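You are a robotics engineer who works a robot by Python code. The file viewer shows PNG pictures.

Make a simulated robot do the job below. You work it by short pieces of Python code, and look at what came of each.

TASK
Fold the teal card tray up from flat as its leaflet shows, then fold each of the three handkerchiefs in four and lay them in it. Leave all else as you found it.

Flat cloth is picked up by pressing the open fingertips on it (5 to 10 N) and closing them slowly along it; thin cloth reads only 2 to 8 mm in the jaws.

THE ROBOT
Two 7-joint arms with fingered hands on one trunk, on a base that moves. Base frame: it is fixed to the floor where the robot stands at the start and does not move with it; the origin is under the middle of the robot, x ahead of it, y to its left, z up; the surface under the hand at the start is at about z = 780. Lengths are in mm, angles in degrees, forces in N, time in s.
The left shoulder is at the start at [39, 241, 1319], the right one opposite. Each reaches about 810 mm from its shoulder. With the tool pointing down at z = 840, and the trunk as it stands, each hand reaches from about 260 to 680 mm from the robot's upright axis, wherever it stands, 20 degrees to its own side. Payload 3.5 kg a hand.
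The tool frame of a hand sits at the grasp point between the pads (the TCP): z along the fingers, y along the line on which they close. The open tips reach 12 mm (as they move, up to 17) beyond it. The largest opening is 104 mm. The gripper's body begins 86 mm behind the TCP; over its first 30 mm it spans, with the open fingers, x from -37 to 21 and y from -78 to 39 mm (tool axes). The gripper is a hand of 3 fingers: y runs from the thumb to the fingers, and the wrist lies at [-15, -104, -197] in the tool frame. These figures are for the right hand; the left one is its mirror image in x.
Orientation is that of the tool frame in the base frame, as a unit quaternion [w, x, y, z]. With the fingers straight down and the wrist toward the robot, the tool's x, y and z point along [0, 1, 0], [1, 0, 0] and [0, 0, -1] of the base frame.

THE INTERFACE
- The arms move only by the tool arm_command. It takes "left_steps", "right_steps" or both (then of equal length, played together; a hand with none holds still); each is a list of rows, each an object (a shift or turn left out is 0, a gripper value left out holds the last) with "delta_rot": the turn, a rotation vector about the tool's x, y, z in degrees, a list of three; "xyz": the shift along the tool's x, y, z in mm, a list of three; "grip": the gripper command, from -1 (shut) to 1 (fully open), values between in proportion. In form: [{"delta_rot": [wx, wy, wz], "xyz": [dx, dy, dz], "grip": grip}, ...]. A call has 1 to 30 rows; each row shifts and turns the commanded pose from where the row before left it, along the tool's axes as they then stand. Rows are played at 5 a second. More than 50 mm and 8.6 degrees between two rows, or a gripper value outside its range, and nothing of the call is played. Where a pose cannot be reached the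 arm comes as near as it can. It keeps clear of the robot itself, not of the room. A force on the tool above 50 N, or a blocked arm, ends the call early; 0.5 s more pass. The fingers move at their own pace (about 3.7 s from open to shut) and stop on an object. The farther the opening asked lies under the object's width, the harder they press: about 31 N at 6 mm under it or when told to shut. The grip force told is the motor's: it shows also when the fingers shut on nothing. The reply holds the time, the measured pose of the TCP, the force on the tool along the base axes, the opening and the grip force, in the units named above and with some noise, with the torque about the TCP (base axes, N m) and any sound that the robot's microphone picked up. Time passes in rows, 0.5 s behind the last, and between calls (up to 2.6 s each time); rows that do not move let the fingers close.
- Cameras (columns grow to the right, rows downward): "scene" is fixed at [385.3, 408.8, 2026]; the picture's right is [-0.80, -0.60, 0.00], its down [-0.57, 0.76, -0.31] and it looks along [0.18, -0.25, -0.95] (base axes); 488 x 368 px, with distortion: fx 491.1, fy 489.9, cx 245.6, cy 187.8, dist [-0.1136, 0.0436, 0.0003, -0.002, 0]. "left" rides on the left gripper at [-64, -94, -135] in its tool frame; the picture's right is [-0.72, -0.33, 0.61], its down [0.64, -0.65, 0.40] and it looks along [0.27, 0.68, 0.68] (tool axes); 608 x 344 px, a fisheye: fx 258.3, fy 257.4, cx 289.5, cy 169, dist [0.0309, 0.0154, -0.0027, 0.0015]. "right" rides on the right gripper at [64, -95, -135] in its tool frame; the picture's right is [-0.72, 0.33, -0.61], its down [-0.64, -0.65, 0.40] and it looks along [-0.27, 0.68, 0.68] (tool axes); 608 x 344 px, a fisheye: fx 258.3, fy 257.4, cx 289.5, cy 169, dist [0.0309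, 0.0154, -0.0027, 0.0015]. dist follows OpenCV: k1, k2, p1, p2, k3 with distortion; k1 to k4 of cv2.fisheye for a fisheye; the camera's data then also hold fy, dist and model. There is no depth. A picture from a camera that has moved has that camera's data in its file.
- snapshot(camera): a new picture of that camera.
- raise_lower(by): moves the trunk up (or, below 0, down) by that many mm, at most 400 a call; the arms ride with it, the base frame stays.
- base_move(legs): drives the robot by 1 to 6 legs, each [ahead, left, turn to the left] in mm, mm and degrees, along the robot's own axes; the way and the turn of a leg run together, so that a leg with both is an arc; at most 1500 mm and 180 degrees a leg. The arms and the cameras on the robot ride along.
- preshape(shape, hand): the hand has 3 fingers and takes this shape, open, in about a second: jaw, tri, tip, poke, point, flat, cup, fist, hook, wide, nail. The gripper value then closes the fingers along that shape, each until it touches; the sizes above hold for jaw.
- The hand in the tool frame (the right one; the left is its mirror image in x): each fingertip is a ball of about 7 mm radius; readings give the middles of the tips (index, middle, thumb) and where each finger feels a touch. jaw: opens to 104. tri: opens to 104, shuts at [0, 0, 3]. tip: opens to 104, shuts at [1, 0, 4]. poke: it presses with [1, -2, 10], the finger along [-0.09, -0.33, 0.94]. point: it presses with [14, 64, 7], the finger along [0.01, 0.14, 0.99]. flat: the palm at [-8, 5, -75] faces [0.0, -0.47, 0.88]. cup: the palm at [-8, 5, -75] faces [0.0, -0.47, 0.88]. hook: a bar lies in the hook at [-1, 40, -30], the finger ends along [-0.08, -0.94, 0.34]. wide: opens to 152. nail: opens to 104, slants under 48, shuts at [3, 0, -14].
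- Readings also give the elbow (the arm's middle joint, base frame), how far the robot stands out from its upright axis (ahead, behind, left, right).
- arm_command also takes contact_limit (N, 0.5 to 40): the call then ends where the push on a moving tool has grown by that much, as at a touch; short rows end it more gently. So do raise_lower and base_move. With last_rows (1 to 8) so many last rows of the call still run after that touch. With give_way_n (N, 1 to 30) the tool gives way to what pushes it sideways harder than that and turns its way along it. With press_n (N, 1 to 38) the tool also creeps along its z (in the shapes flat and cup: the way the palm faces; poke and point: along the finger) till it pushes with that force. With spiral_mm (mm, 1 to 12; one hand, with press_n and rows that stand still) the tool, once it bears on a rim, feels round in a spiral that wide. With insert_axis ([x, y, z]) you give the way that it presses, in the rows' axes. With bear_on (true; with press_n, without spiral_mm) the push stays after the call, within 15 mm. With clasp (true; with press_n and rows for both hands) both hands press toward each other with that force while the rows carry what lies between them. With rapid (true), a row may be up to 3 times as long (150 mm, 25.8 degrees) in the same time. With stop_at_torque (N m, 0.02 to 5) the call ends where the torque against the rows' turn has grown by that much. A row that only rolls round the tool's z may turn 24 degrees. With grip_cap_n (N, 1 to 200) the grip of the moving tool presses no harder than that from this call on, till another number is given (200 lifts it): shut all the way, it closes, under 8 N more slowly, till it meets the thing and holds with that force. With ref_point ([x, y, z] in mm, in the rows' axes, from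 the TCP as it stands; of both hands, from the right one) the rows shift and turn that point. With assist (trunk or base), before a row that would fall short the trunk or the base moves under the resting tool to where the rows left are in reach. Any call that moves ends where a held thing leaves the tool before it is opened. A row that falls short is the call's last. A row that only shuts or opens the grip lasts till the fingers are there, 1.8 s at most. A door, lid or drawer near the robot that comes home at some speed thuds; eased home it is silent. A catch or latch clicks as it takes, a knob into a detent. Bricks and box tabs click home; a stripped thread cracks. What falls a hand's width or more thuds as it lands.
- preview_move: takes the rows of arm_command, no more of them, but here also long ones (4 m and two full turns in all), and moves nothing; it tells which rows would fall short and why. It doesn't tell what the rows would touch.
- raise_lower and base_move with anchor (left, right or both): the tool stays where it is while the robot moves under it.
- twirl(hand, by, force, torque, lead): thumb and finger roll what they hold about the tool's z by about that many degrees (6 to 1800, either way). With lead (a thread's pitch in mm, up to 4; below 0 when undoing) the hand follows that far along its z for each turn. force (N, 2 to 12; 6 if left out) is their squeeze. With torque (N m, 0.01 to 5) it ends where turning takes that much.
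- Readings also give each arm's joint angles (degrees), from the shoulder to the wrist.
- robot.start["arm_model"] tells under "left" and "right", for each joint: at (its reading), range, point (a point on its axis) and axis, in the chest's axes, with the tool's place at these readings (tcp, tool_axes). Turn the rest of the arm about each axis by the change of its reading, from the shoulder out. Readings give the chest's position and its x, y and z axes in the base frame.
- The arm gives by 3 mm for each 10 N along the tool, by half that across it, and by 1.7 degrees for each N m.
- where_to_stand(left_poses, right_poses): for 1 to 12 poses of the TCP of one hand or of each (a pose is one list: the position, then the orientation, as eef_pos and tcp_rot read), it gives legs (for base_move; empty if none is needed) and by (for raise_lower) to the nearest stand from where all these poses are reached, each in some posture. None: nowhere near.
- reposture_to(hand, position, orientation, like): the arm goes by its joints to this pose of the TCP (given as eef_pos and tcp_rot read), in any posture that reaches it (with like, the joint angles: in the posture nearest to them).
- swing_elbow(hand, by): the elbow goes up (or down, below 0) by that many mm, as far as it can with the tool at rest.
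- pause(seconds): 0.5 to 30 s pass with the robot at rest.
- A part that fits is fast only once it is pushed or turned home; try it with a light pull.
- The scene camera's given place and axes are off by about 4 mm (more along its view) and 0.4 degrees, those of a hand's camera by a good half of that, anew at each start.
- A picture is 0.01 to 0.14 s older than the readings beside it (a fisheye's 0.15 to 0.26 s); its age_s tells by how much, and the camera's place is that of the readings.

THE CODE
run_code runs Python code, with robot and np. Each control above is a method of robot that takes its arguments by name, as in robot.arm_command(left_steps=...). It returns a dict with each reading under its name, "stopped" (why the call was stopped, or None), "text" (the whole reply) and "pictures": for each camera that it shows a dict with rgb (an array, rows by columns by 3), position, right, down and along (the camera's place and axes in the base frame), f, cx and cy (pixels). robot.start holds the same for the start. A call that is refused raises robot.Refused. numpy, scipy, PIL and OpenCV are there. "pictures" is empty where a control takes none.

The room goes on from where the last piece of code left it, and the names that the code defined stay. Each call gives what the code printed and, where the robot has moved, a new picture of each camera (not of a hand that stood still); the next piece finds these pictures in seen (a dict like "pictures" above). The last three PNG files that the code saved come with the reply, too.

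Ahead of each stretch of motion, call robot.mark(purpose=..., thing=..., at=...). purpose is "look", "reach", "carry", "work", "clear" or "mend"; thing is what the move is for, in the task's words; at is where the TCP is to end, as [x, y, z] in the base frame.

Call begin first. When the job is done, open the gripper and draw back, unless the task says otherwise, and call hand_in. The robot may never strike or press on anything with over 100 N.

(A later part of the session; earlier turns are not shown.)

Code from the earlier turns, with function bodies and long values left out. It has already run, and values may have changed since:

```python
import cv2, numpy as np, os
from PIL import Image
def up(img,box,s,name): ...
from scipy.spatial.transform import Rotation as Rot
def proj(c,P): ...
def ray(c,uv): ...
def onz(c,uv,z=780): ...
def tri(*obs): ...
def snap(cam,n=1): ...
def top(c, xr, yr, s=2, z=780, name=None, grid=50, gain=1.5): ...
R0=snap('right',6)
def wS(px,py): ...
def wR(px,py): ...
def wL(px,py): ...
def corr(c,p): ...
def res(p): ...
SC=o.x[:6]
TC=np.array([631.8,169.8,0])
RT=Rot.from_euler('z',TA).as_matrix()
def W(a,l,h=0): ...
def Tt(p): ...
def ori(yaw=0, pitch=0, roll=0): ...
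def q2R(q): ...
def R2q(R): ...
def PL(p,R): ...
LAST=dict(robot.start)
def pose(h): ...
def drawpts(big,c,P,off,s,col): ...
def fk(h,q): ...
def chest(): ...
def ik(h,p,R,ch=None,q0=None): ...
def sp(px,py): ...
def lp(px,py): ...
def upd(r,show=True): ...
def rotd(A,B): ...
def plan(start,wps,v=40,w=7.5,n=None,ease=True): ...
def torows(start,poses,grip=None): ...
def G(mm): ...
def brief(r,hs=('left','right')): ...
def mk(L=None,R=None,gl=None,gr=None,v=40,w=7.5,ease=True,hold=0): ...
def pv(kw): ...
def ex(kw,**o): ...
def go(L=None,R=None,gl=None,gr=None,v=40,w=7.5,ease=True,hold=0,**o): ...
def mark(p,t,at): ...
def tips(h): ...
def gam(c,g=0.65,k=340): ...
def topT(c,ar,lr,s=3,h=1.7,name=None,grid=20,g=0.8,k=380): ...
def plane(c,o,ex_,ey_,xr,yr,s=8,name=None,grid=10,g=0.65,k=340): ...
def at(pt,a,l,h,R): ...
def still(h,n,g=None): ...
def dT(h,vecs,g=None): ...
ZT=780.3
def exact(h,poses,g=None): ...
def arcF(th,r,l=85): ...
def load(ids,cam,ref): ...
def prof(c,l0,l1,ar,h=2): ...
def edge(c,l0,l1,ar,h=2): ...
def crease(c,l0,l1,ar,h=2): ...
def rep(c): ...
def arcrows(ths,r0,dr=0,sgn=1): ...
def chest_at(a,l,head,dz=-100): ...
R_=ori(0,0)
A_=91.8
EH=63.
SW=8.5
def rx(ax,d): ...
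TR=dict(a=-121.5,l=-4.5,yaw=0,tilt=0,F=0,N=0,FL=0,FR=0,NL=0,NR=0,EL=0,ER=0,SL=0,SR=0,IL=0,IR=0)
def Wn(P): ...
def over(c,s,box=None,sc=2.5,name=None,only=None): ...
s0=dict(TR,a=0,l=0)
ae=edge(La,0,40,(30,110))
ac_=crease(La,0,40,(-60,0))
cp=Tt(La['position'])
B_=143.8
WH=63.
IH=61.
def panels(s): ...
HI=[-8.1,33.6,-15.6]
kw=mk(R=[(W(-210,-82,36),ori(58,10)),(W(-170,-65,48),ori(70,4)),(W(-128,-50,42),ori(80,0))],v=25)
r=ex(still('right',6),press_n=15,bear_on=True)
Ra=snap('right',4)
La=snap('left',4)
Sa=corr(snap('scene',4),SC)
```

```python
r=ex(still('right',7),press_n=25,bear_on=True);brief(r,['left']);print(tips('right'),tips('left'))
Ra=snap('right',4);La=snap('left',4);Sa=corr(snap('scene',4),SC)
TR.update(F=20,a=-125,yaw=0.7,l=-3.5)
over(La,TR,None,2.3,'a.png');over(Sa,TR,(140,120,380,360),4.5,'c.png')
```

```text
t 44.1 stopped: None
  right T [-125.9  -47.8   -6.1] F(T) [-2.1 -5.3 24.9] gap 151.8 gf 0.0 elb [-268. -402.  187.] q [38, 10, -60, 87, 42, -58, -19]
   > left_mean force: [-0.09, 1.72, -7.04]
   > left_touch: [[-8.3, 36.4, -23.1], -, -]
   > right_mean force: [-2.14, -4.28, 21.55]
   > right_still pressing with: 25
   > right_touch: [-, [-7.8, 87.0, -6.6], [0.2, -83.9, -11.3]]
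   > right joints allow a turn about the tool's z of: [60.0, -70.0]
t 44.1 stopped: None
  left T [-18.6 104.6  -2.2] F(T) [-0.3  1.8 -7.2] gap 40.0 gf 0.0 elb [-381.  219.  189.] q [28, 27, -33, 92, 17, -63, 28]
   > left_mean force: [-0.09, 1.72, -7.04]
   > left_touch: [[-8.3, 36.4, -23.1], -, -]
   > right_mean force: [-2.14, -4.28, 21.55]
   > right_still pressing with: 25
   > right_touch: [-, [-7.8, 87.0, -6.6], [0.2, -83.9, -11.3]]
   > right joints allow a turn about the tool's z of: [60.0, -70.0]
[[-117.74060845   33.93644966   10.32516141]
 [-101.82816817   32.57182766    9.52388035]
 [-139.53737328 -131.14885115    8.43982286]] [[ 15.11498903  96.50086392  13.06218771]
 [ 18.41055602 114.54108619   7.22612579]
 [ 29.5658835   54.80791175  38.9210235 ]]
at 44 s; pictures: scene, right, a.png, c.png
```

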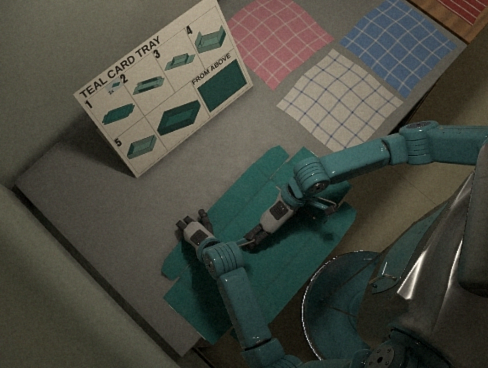

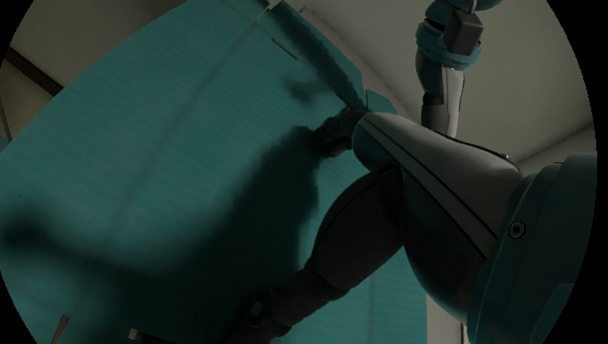

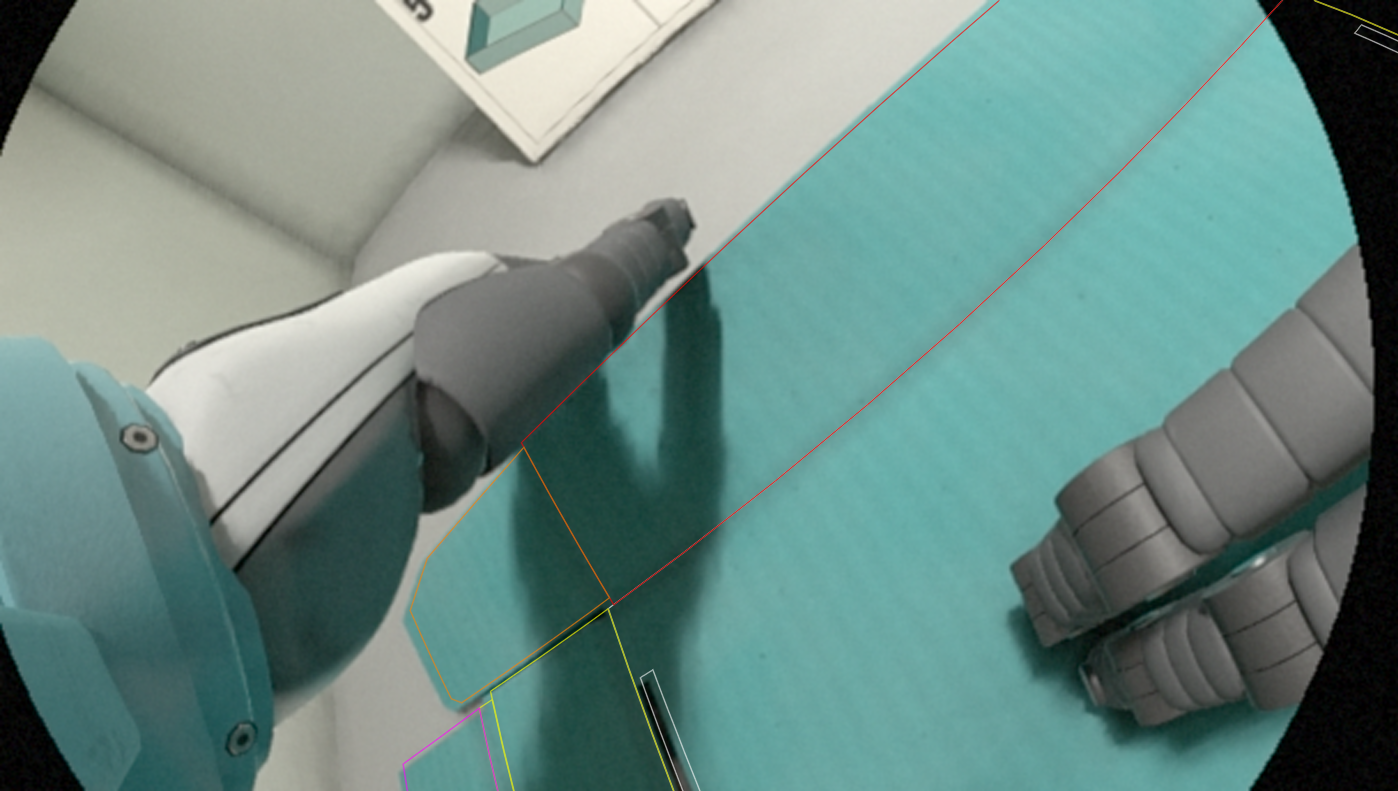

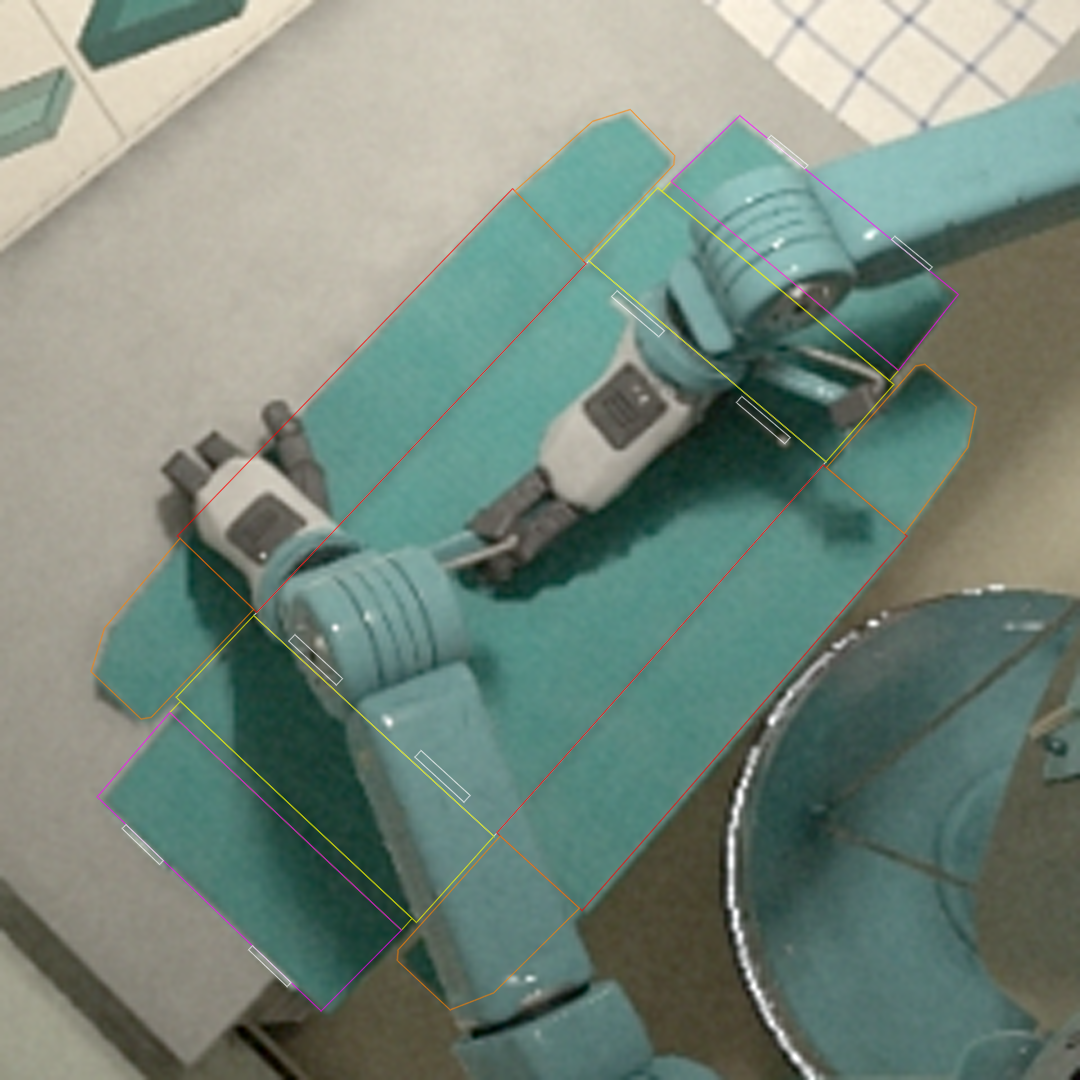

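```python
mark('work','teal card tray',at(HI,-2,96,41,R_)[0])
r=ex(dT('left',arcrows([13,17,23,30,37,44,50],51,1)+[[0,0,0]]*2));brief(r,['right']);print(tips('right'),tips('left'))
Ra=snap('right',4);La=snap('left',4);Sa=corr(snap('scene',4),SC)
TR.update(F=58)
over(La,TR,None,2.3,'a.png');over(Sa,TR,(140,120,380,360),4.5,'c.png')
```

```text
t 46.0 stopped: None
  left T [-34.3 104.7  26.8] F(T) [ 3.   1.1 -6.7] gap 40.0 gf 0.2 elb [-389.  235.  195.] q [27, 30, -33, 101, 19, -69, 30]
   > left_mean force: [2.71, 0.44, -6.96]
   > left_touch: [[-9.1, 30.6, -19.9], -, -]
   > right_mean force: [-3.4, -5.17, 25.19]
   > right_still pressing with: 25
   > right_touch: [-, [-6.6, 87.4, -7.3], [-0.5, -83.5, -9.4]]
   > left joints allow a turn about the tool's z of: [130.0, -150.0]
t 46.0 stopped: None
  right T [-126.3  -47.2   -6.1] F(T) [-2.7 -5.5 25.6] gap 151.9 gf 0.1 elb [-267. -401.  187.] q [38, 10, -60, 87, 42, -59, -19]
   > left_mean force: [2.71, 0.44, -6.96]
   > left_touch: [[-9.1, 30.6, -19.9], -, -]
   > right_mean force: [-3.4, -5.17, 25.19]
   > right_still pressing with: 25
   > right_touch: [-, [-6.6, 87.4, -7.3], [-0.5, -83.5, -9.4]]
   > left joints allow a turn about the tool's z of: [130.0, -150.0]
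[[-118.23140963   34.57995746    9.98460652]
 [-101.9447034    32.54956503   10.25051426]
 [-139.70727053 -130.55389643    8.79814291]] [[  0.17909071  96.95888916  44.15348398]
 [  2.68051384 114.60832229  36.33233364]
 [ 13.74582098  54.86997583  68.04903178]]
at 46 s; pictures: scene, left, a.png, c.png
```

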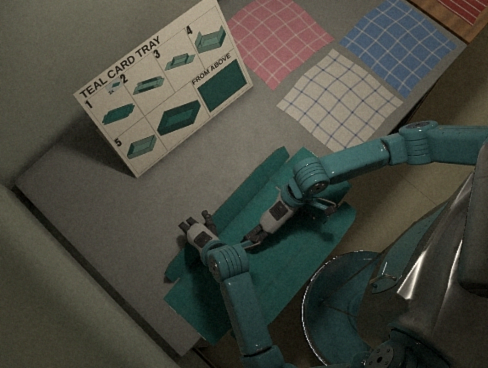

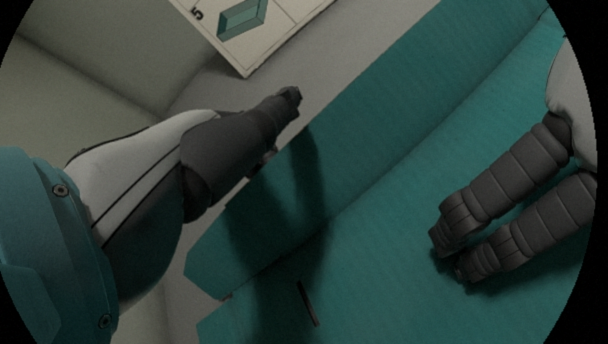

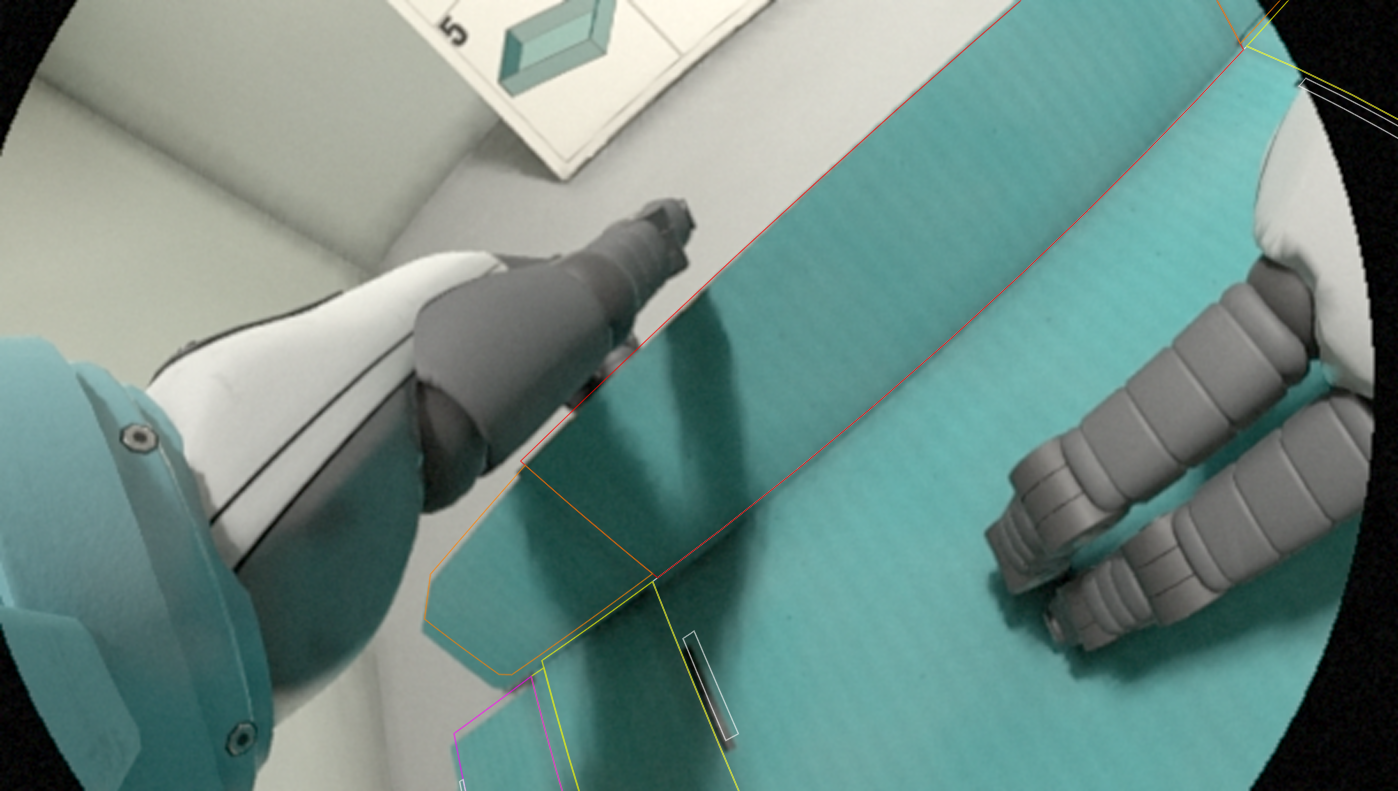

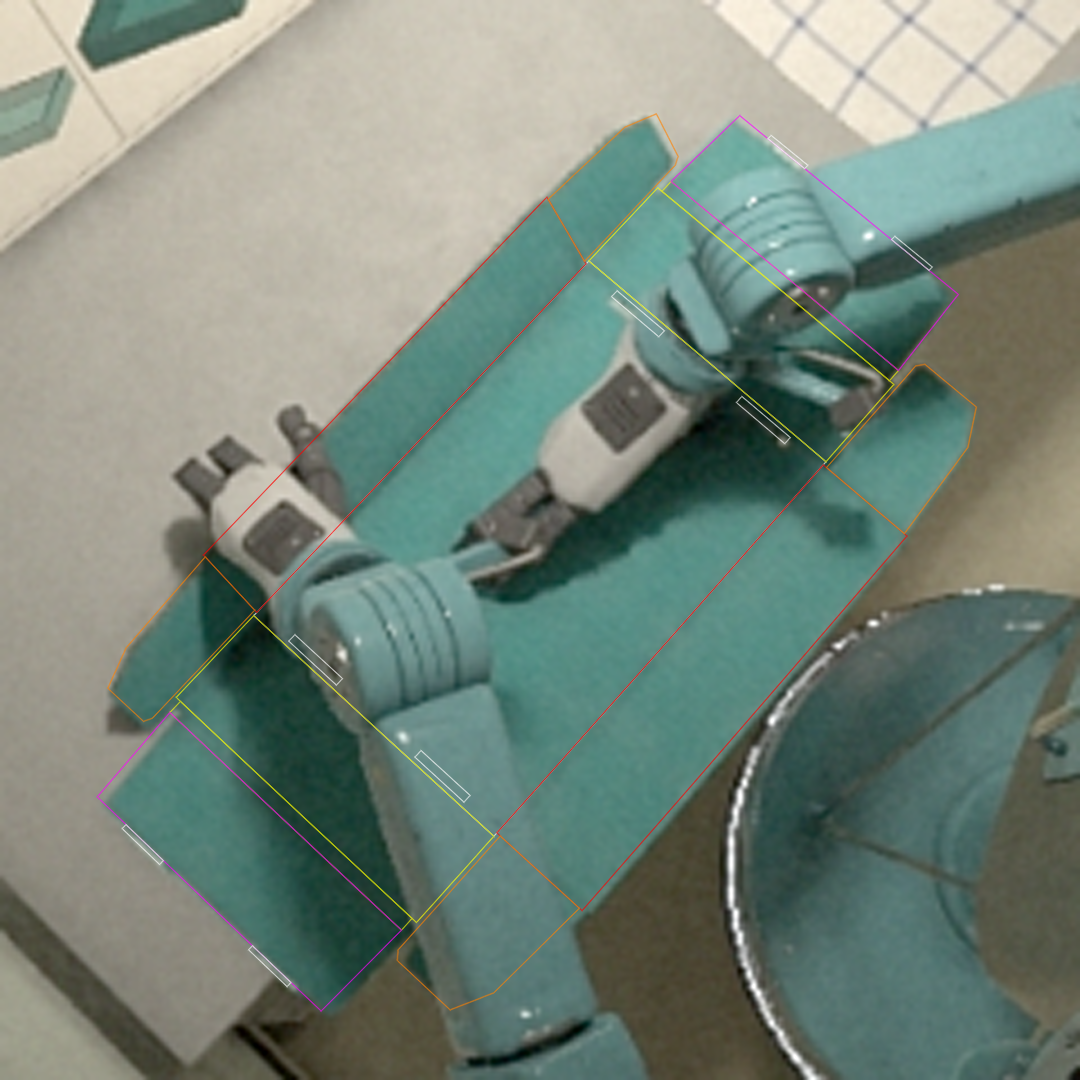

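```python
mark('work','teal card tray',at(HI,-45,96,52,R_)[0])
r=ex(dT('left',arcrows([50,55,63,71,79,87,95,101],52,0)+[[0,0,0]]*2));brief(r,['right']);print(tips('right'),tips('left'))
Ra=snap('right',4);La=snap('left',4);Sa=corr(snap('scene',4),SC)
TR.update(F=108)
over(La,TR,None,2.3,'a.png');over(Ra,TR,None,2.3,'b.png');over(Sa,TR,(140,120,380,360),4.5,'c.png')
```

```text
t 47.9 stopped: None
  left T [-75.5 104.   41.6] F(T) [ 5.7 -0.2 -1.6] gap 39.9 gf 0.0 elb [-422.  252.  195.] q [21, 34, -31, 113, 18, -72, 33]
   > left_mean force: [5.45, -1.08, -1.84]
   > left_touch: [[-10.0, 28.6, -11.9], -, -]
   > right_mean force: [-4.42, -3.59, 24.74]
   > right_still pressing with: 25
   > right_touch: [-, [-7.3, 86.6, -6.7], [0.0, -84.1, -11.0]]
   > left joints allow a turn about the tool's z of: [200.0, -100.0]
t 47.9 stopped: None
  right T [-126.9  -46.7   -6.4] F(T) [-4.6 -5.  24.9] gap 151.9 gf 0.1 elb [-267. -401.  187.] q [38, 10, -60, 87, 42, -59, -20]
   > left_mean force: [5.45, -1.08, -1.84]
   > left_touch: [[-10.0, 28.6, -11.9], -, -]
   > right_mean force: [-4.42, -3.59, 24.74]
   > right_still pressing with: 25
   > right_touch: [-, [-7.3, 86.6, -6.7], [0.0, -84.1, -11.0]]
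   > left joints allow a turn about the tool's z of: [200.0, -100.0]
[[-119.05000081   35.09576319    9.83424667]
 [-102.75820304   33.10219911   10.06452397]
 [-140.14996437 -130.08418554    8.35570891]] [[-42.54859838  95.75314175  58.56335495]
 [-38.58292787 113.98619277  51.42827907]
 [-27.79339696  54.32226589  83.37920789]]
at 48 s; pictures: scene, left, a.png, b.png, c.png
```

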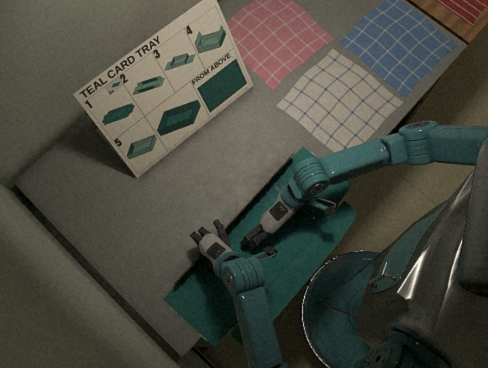

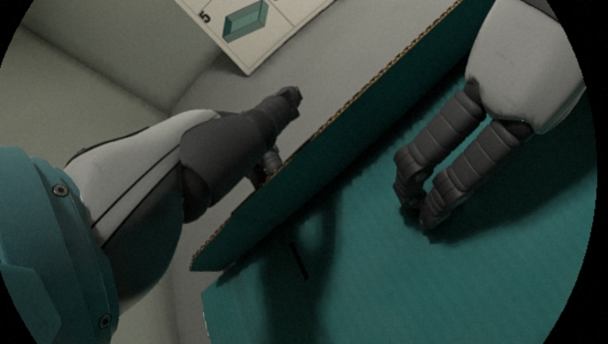

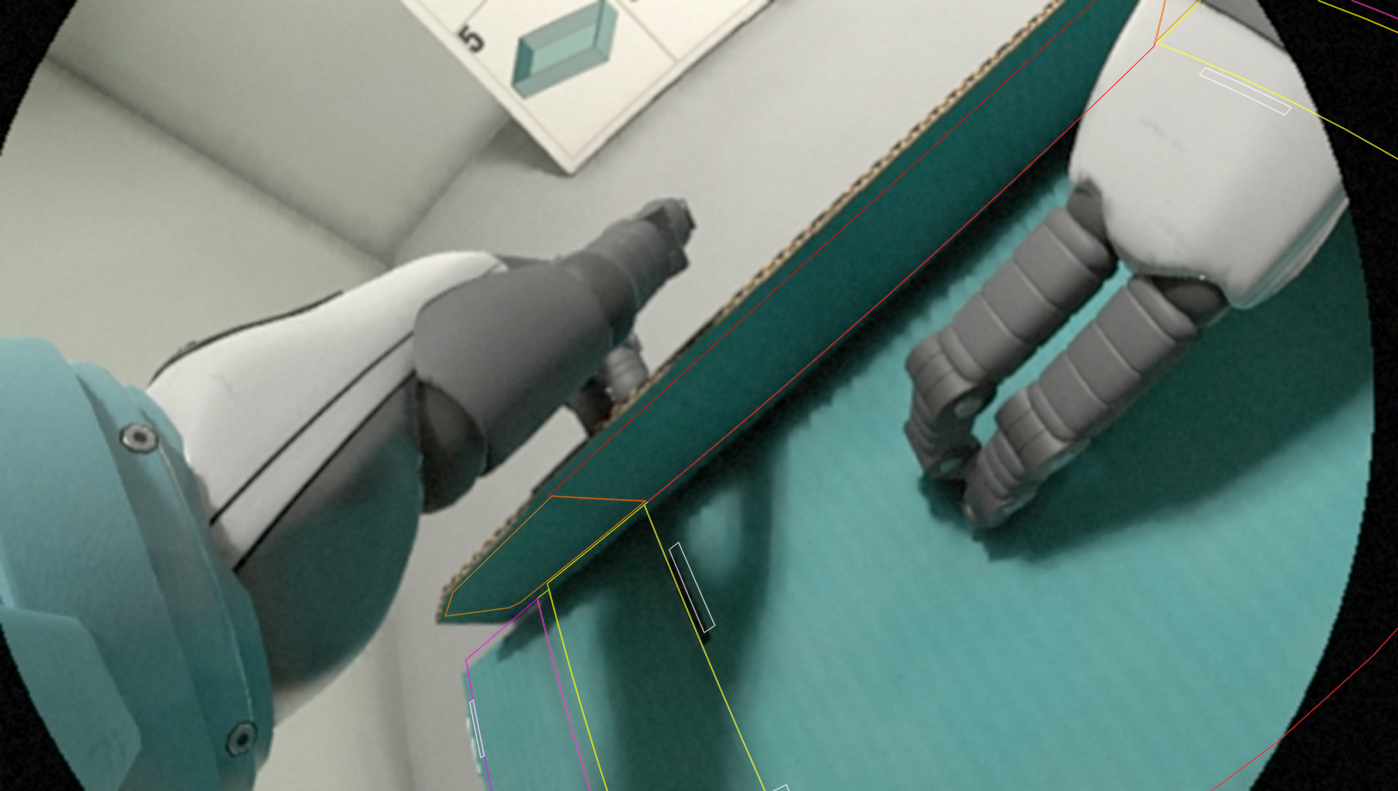

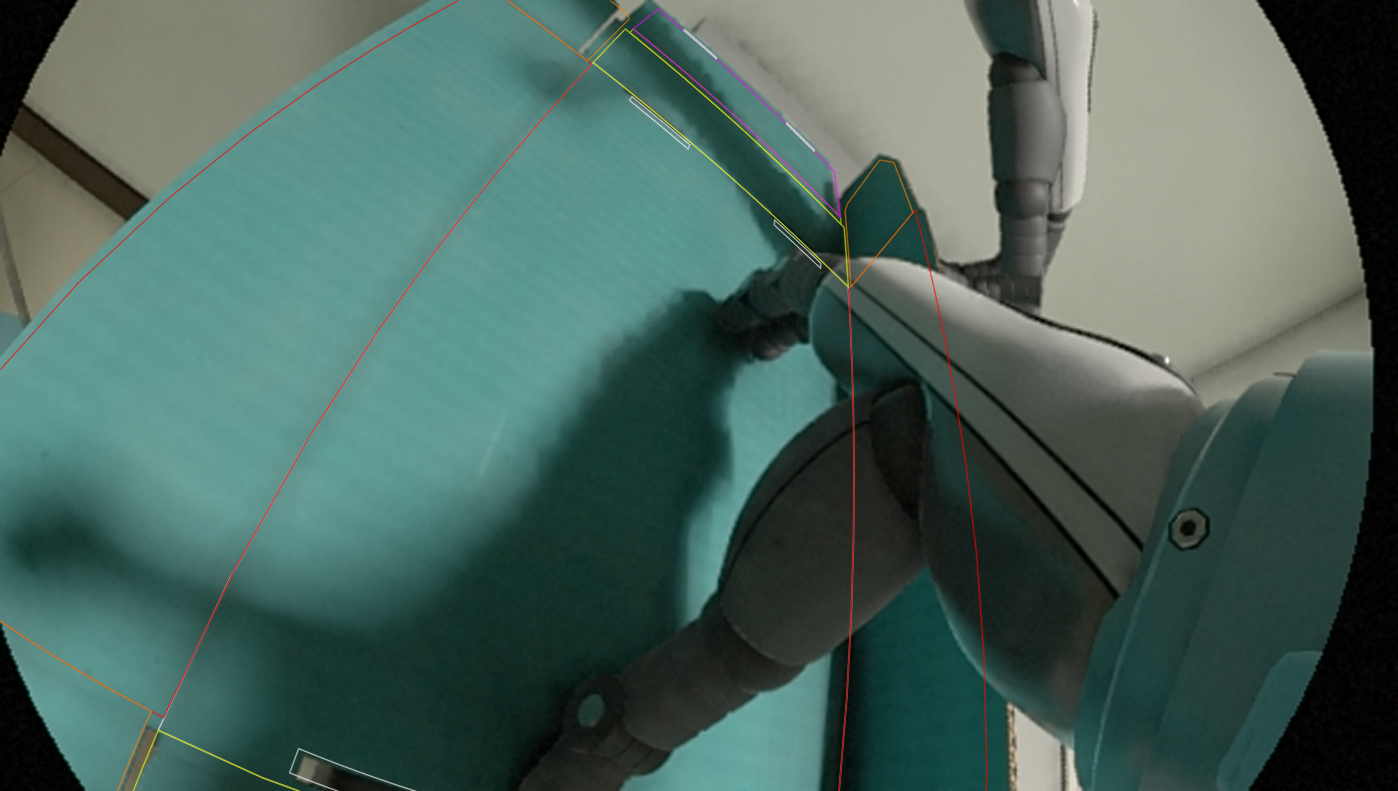

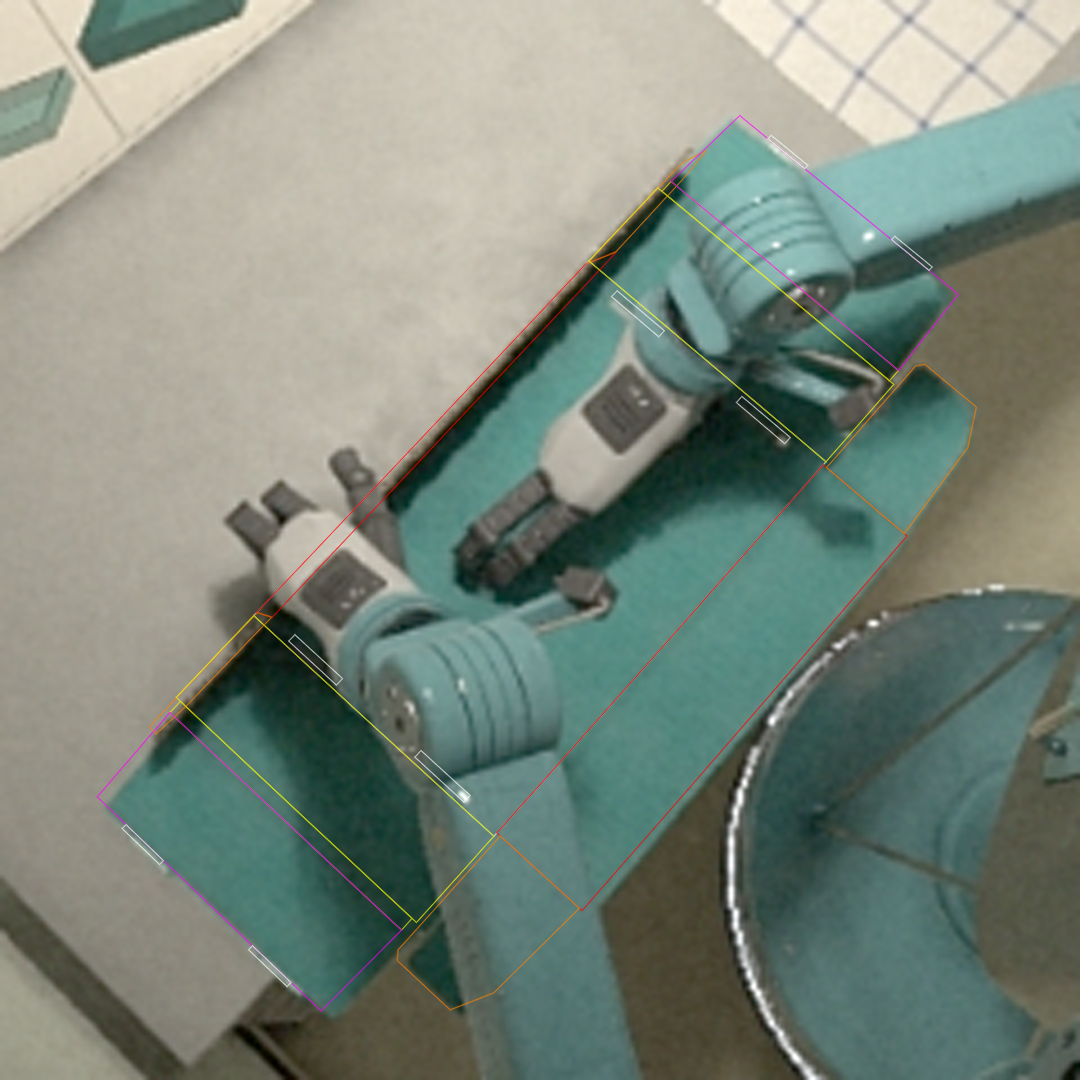

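```python
r=ex(dT('left',[[3,0,0],[4,0,0],[4,0,0]]+[[0,0,0]]*3));print(tips('left'))
Lb=snap('left',4);Sb=corr(snap('scene',4),SC);Rb=snap('right',4)
TR.update(F=94,a=-126.5,yaw=1.1)
over(Lb,TR,None,2.3,'a.png');over(Rb,TR,None,2.3,'b.png');over(Sb,TR,(140,120,380,360),4.5,'c.png')
```

```text
t 49.6 stopped: None
  left T [-65.5 103.8  41.9] F(T) [ 2.7  0.1 -0.1] gap 39.8 gf 0.1 elb [-414.  249.  195.] q [22, 34, -31, 110, 18, -72, 32]
   > left_mean force: [2.91, -0.42, -0.54]
   > left_touch: [[-8.0, 28.2, -17.2], -, -]
   > right_mean force: [-4.85, -4.22, 24.67]
   > right_still pressing with: 25
   > right_touch: [-, [-7.7, 87.3, -6.5], [-0.4, -84.6, -10.0]]
   > left joints allow a turn about the tool's z of: [200.0, -100.0]
[[-32.61369448  95.5497304   58.95510327]
 [-28.6278201  113.7839083   51.83417906]
 [-17.92879315  54.11481429  83.80588595]]
at 50 s; pictures: scene, left, a.png, b.png, c.png
```

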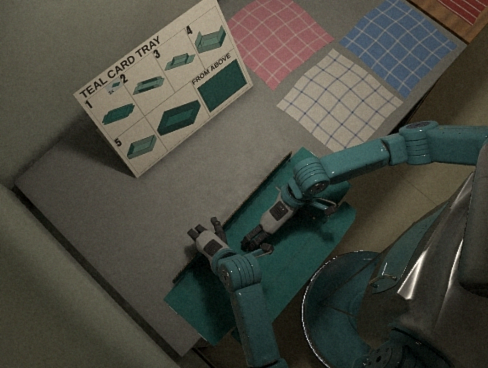

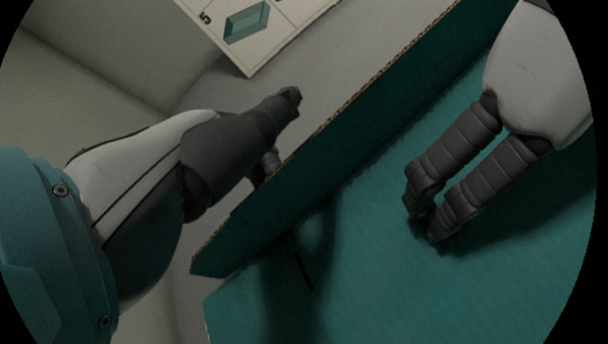

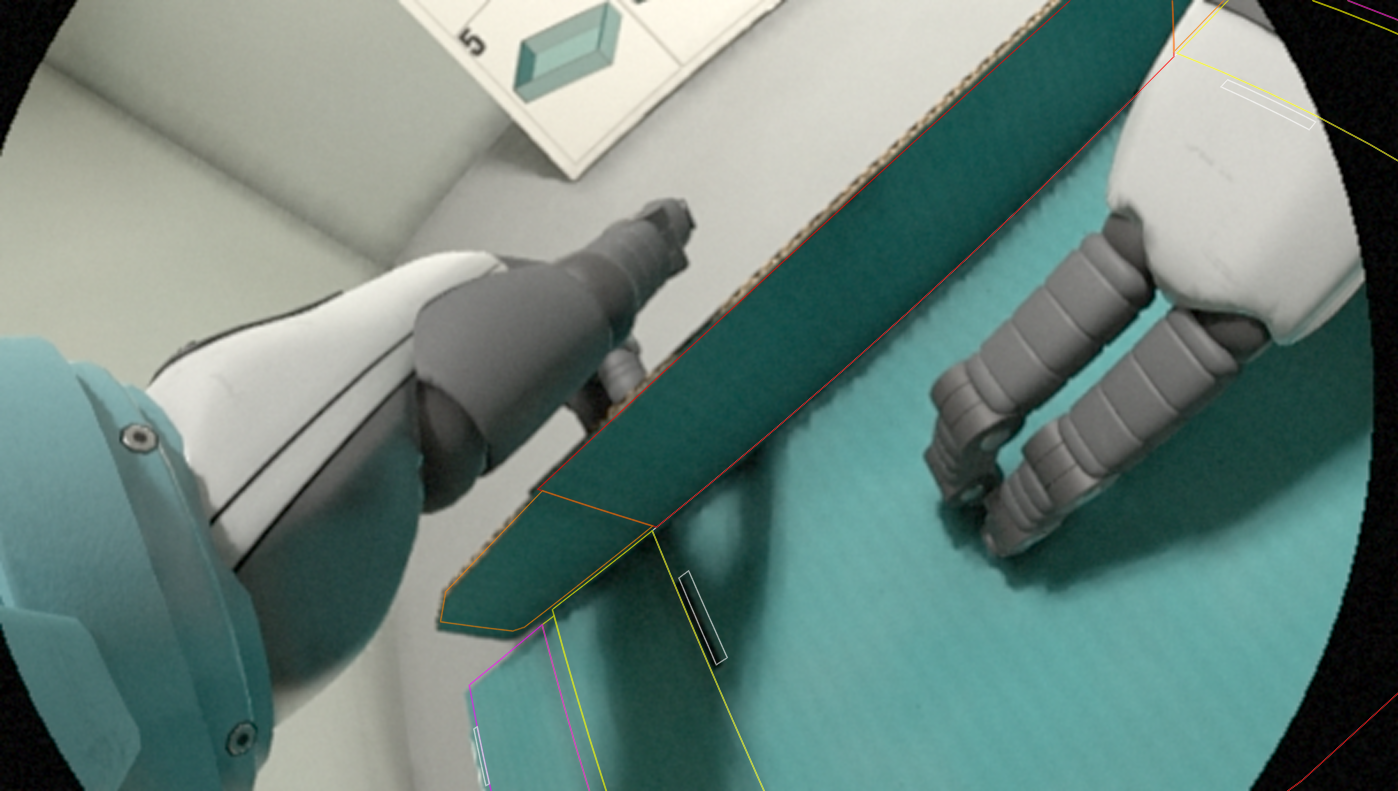

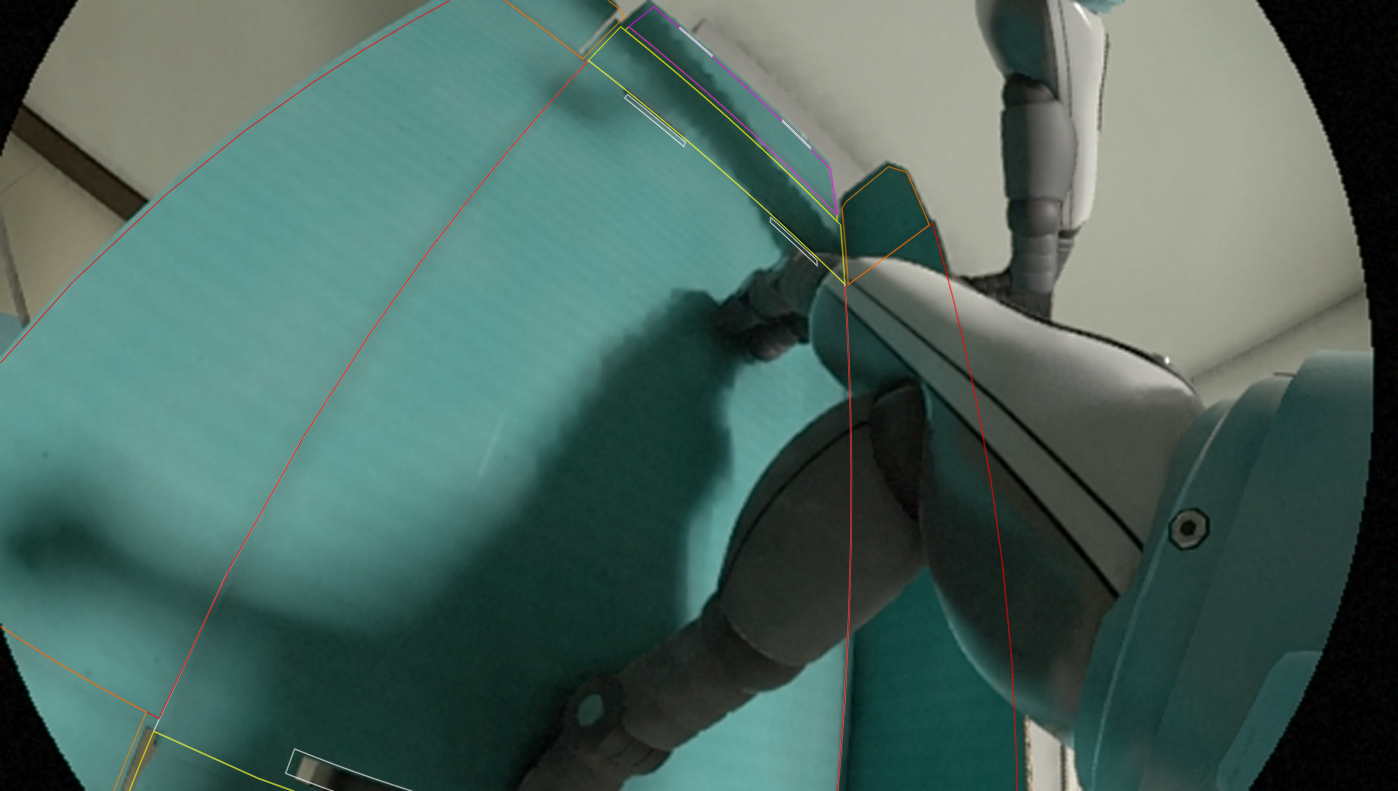

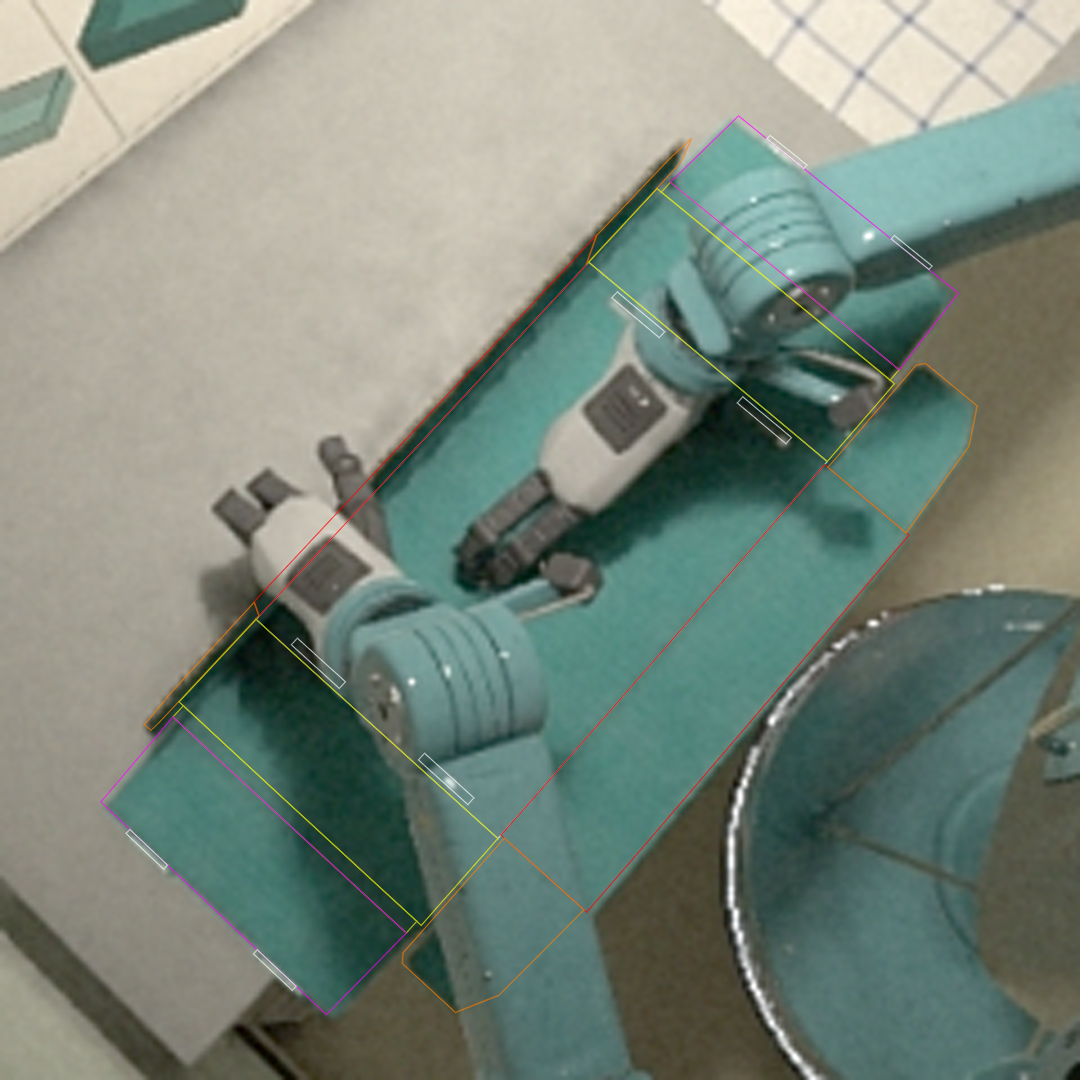

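```python
mark('work','teal card tray',at(HI,-50,96,56,R_)[0])
r=ex(dT('left',[[-5,0,0],[-7,0,-1],[-5,0,-1.5],[-2,0,-0.8],[0,0,0]]));print(tips('left'))
mark('reach','teal card tray',W(-255,108,60))
kw=mk(L=[(W(-66,105,43),R_),(W(-52,106,52),R_),(W(-62,108,85),ori(0,2)),(W(-130,110,92),ori(0,8)),(W(-255,108,45),ori(0,22))],v=35)
r=pv(kw)
if 'fall short' not in r['text']:
    ex(kw)
    r=upd(robot.preshape(shape='nail',hand='left'),False)
Lb=snap('left',4);Sb=corr(snap('scene',4),SC);Rb=snap('right',4)
TR.update(F=90)
over(Lb,TR,None,2.3,'a.png');over(Rb,TR,None,2.3,'b.png');over(Sb,TR,(140,120,380,360),4.5,'c.png')
```

```text
t 51.1 stopped: None
  left T [-83.1 103.6  39.9] F(T) [ 4.9 -0.2  1.4] gap 40.0 gf 0.0 elb [-429.  254.  194.] q [19, 35, -31, 114, 17, -72, 34]
   > left_touch: [[-10.8, 30.3, -9.9], -, -]
   > right_still pressing with: 25
   > right_touch: [-, [-8.1, 86.8, -6.7], [0.2, -83.7, -10.4]]
   > left joints allow a turn about the tool's z of: [210.0, -100.0]
[[-49.43576998  96.31332791  55.85670047]
 [-46.23672741 113.5423374   49.9399988 ]
 [-35.62826203  53.86807333  81.93222709]]
preview 9 rows: every row is in reach
left fingertips at the last pose, as now bent (base frame): [[413.0, 296.0, 850.0], [420.0, 314.0, 846.0], [412.0, 254.0, 880.0]]
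t 54.1 stopped: None
  left T [-256.8  110.    42.1] F(T) [ 0.1 -0.4  0.7] gap 40.0 gf 0.0 elb [-663.  256.  258.] q [-41, 40, -12, 138, -30, -35, 57]
   > right_still pressing with: 25
   > right_touch: [-, [-7.8, 87.3, -7.0], [-0.3, -83.8, -10.3]]
   > left joints allow a turn about the tool's z of: [60.0, -50.0]
at 55 s; pictures: scene, left, a.png, b.png, c.png
```

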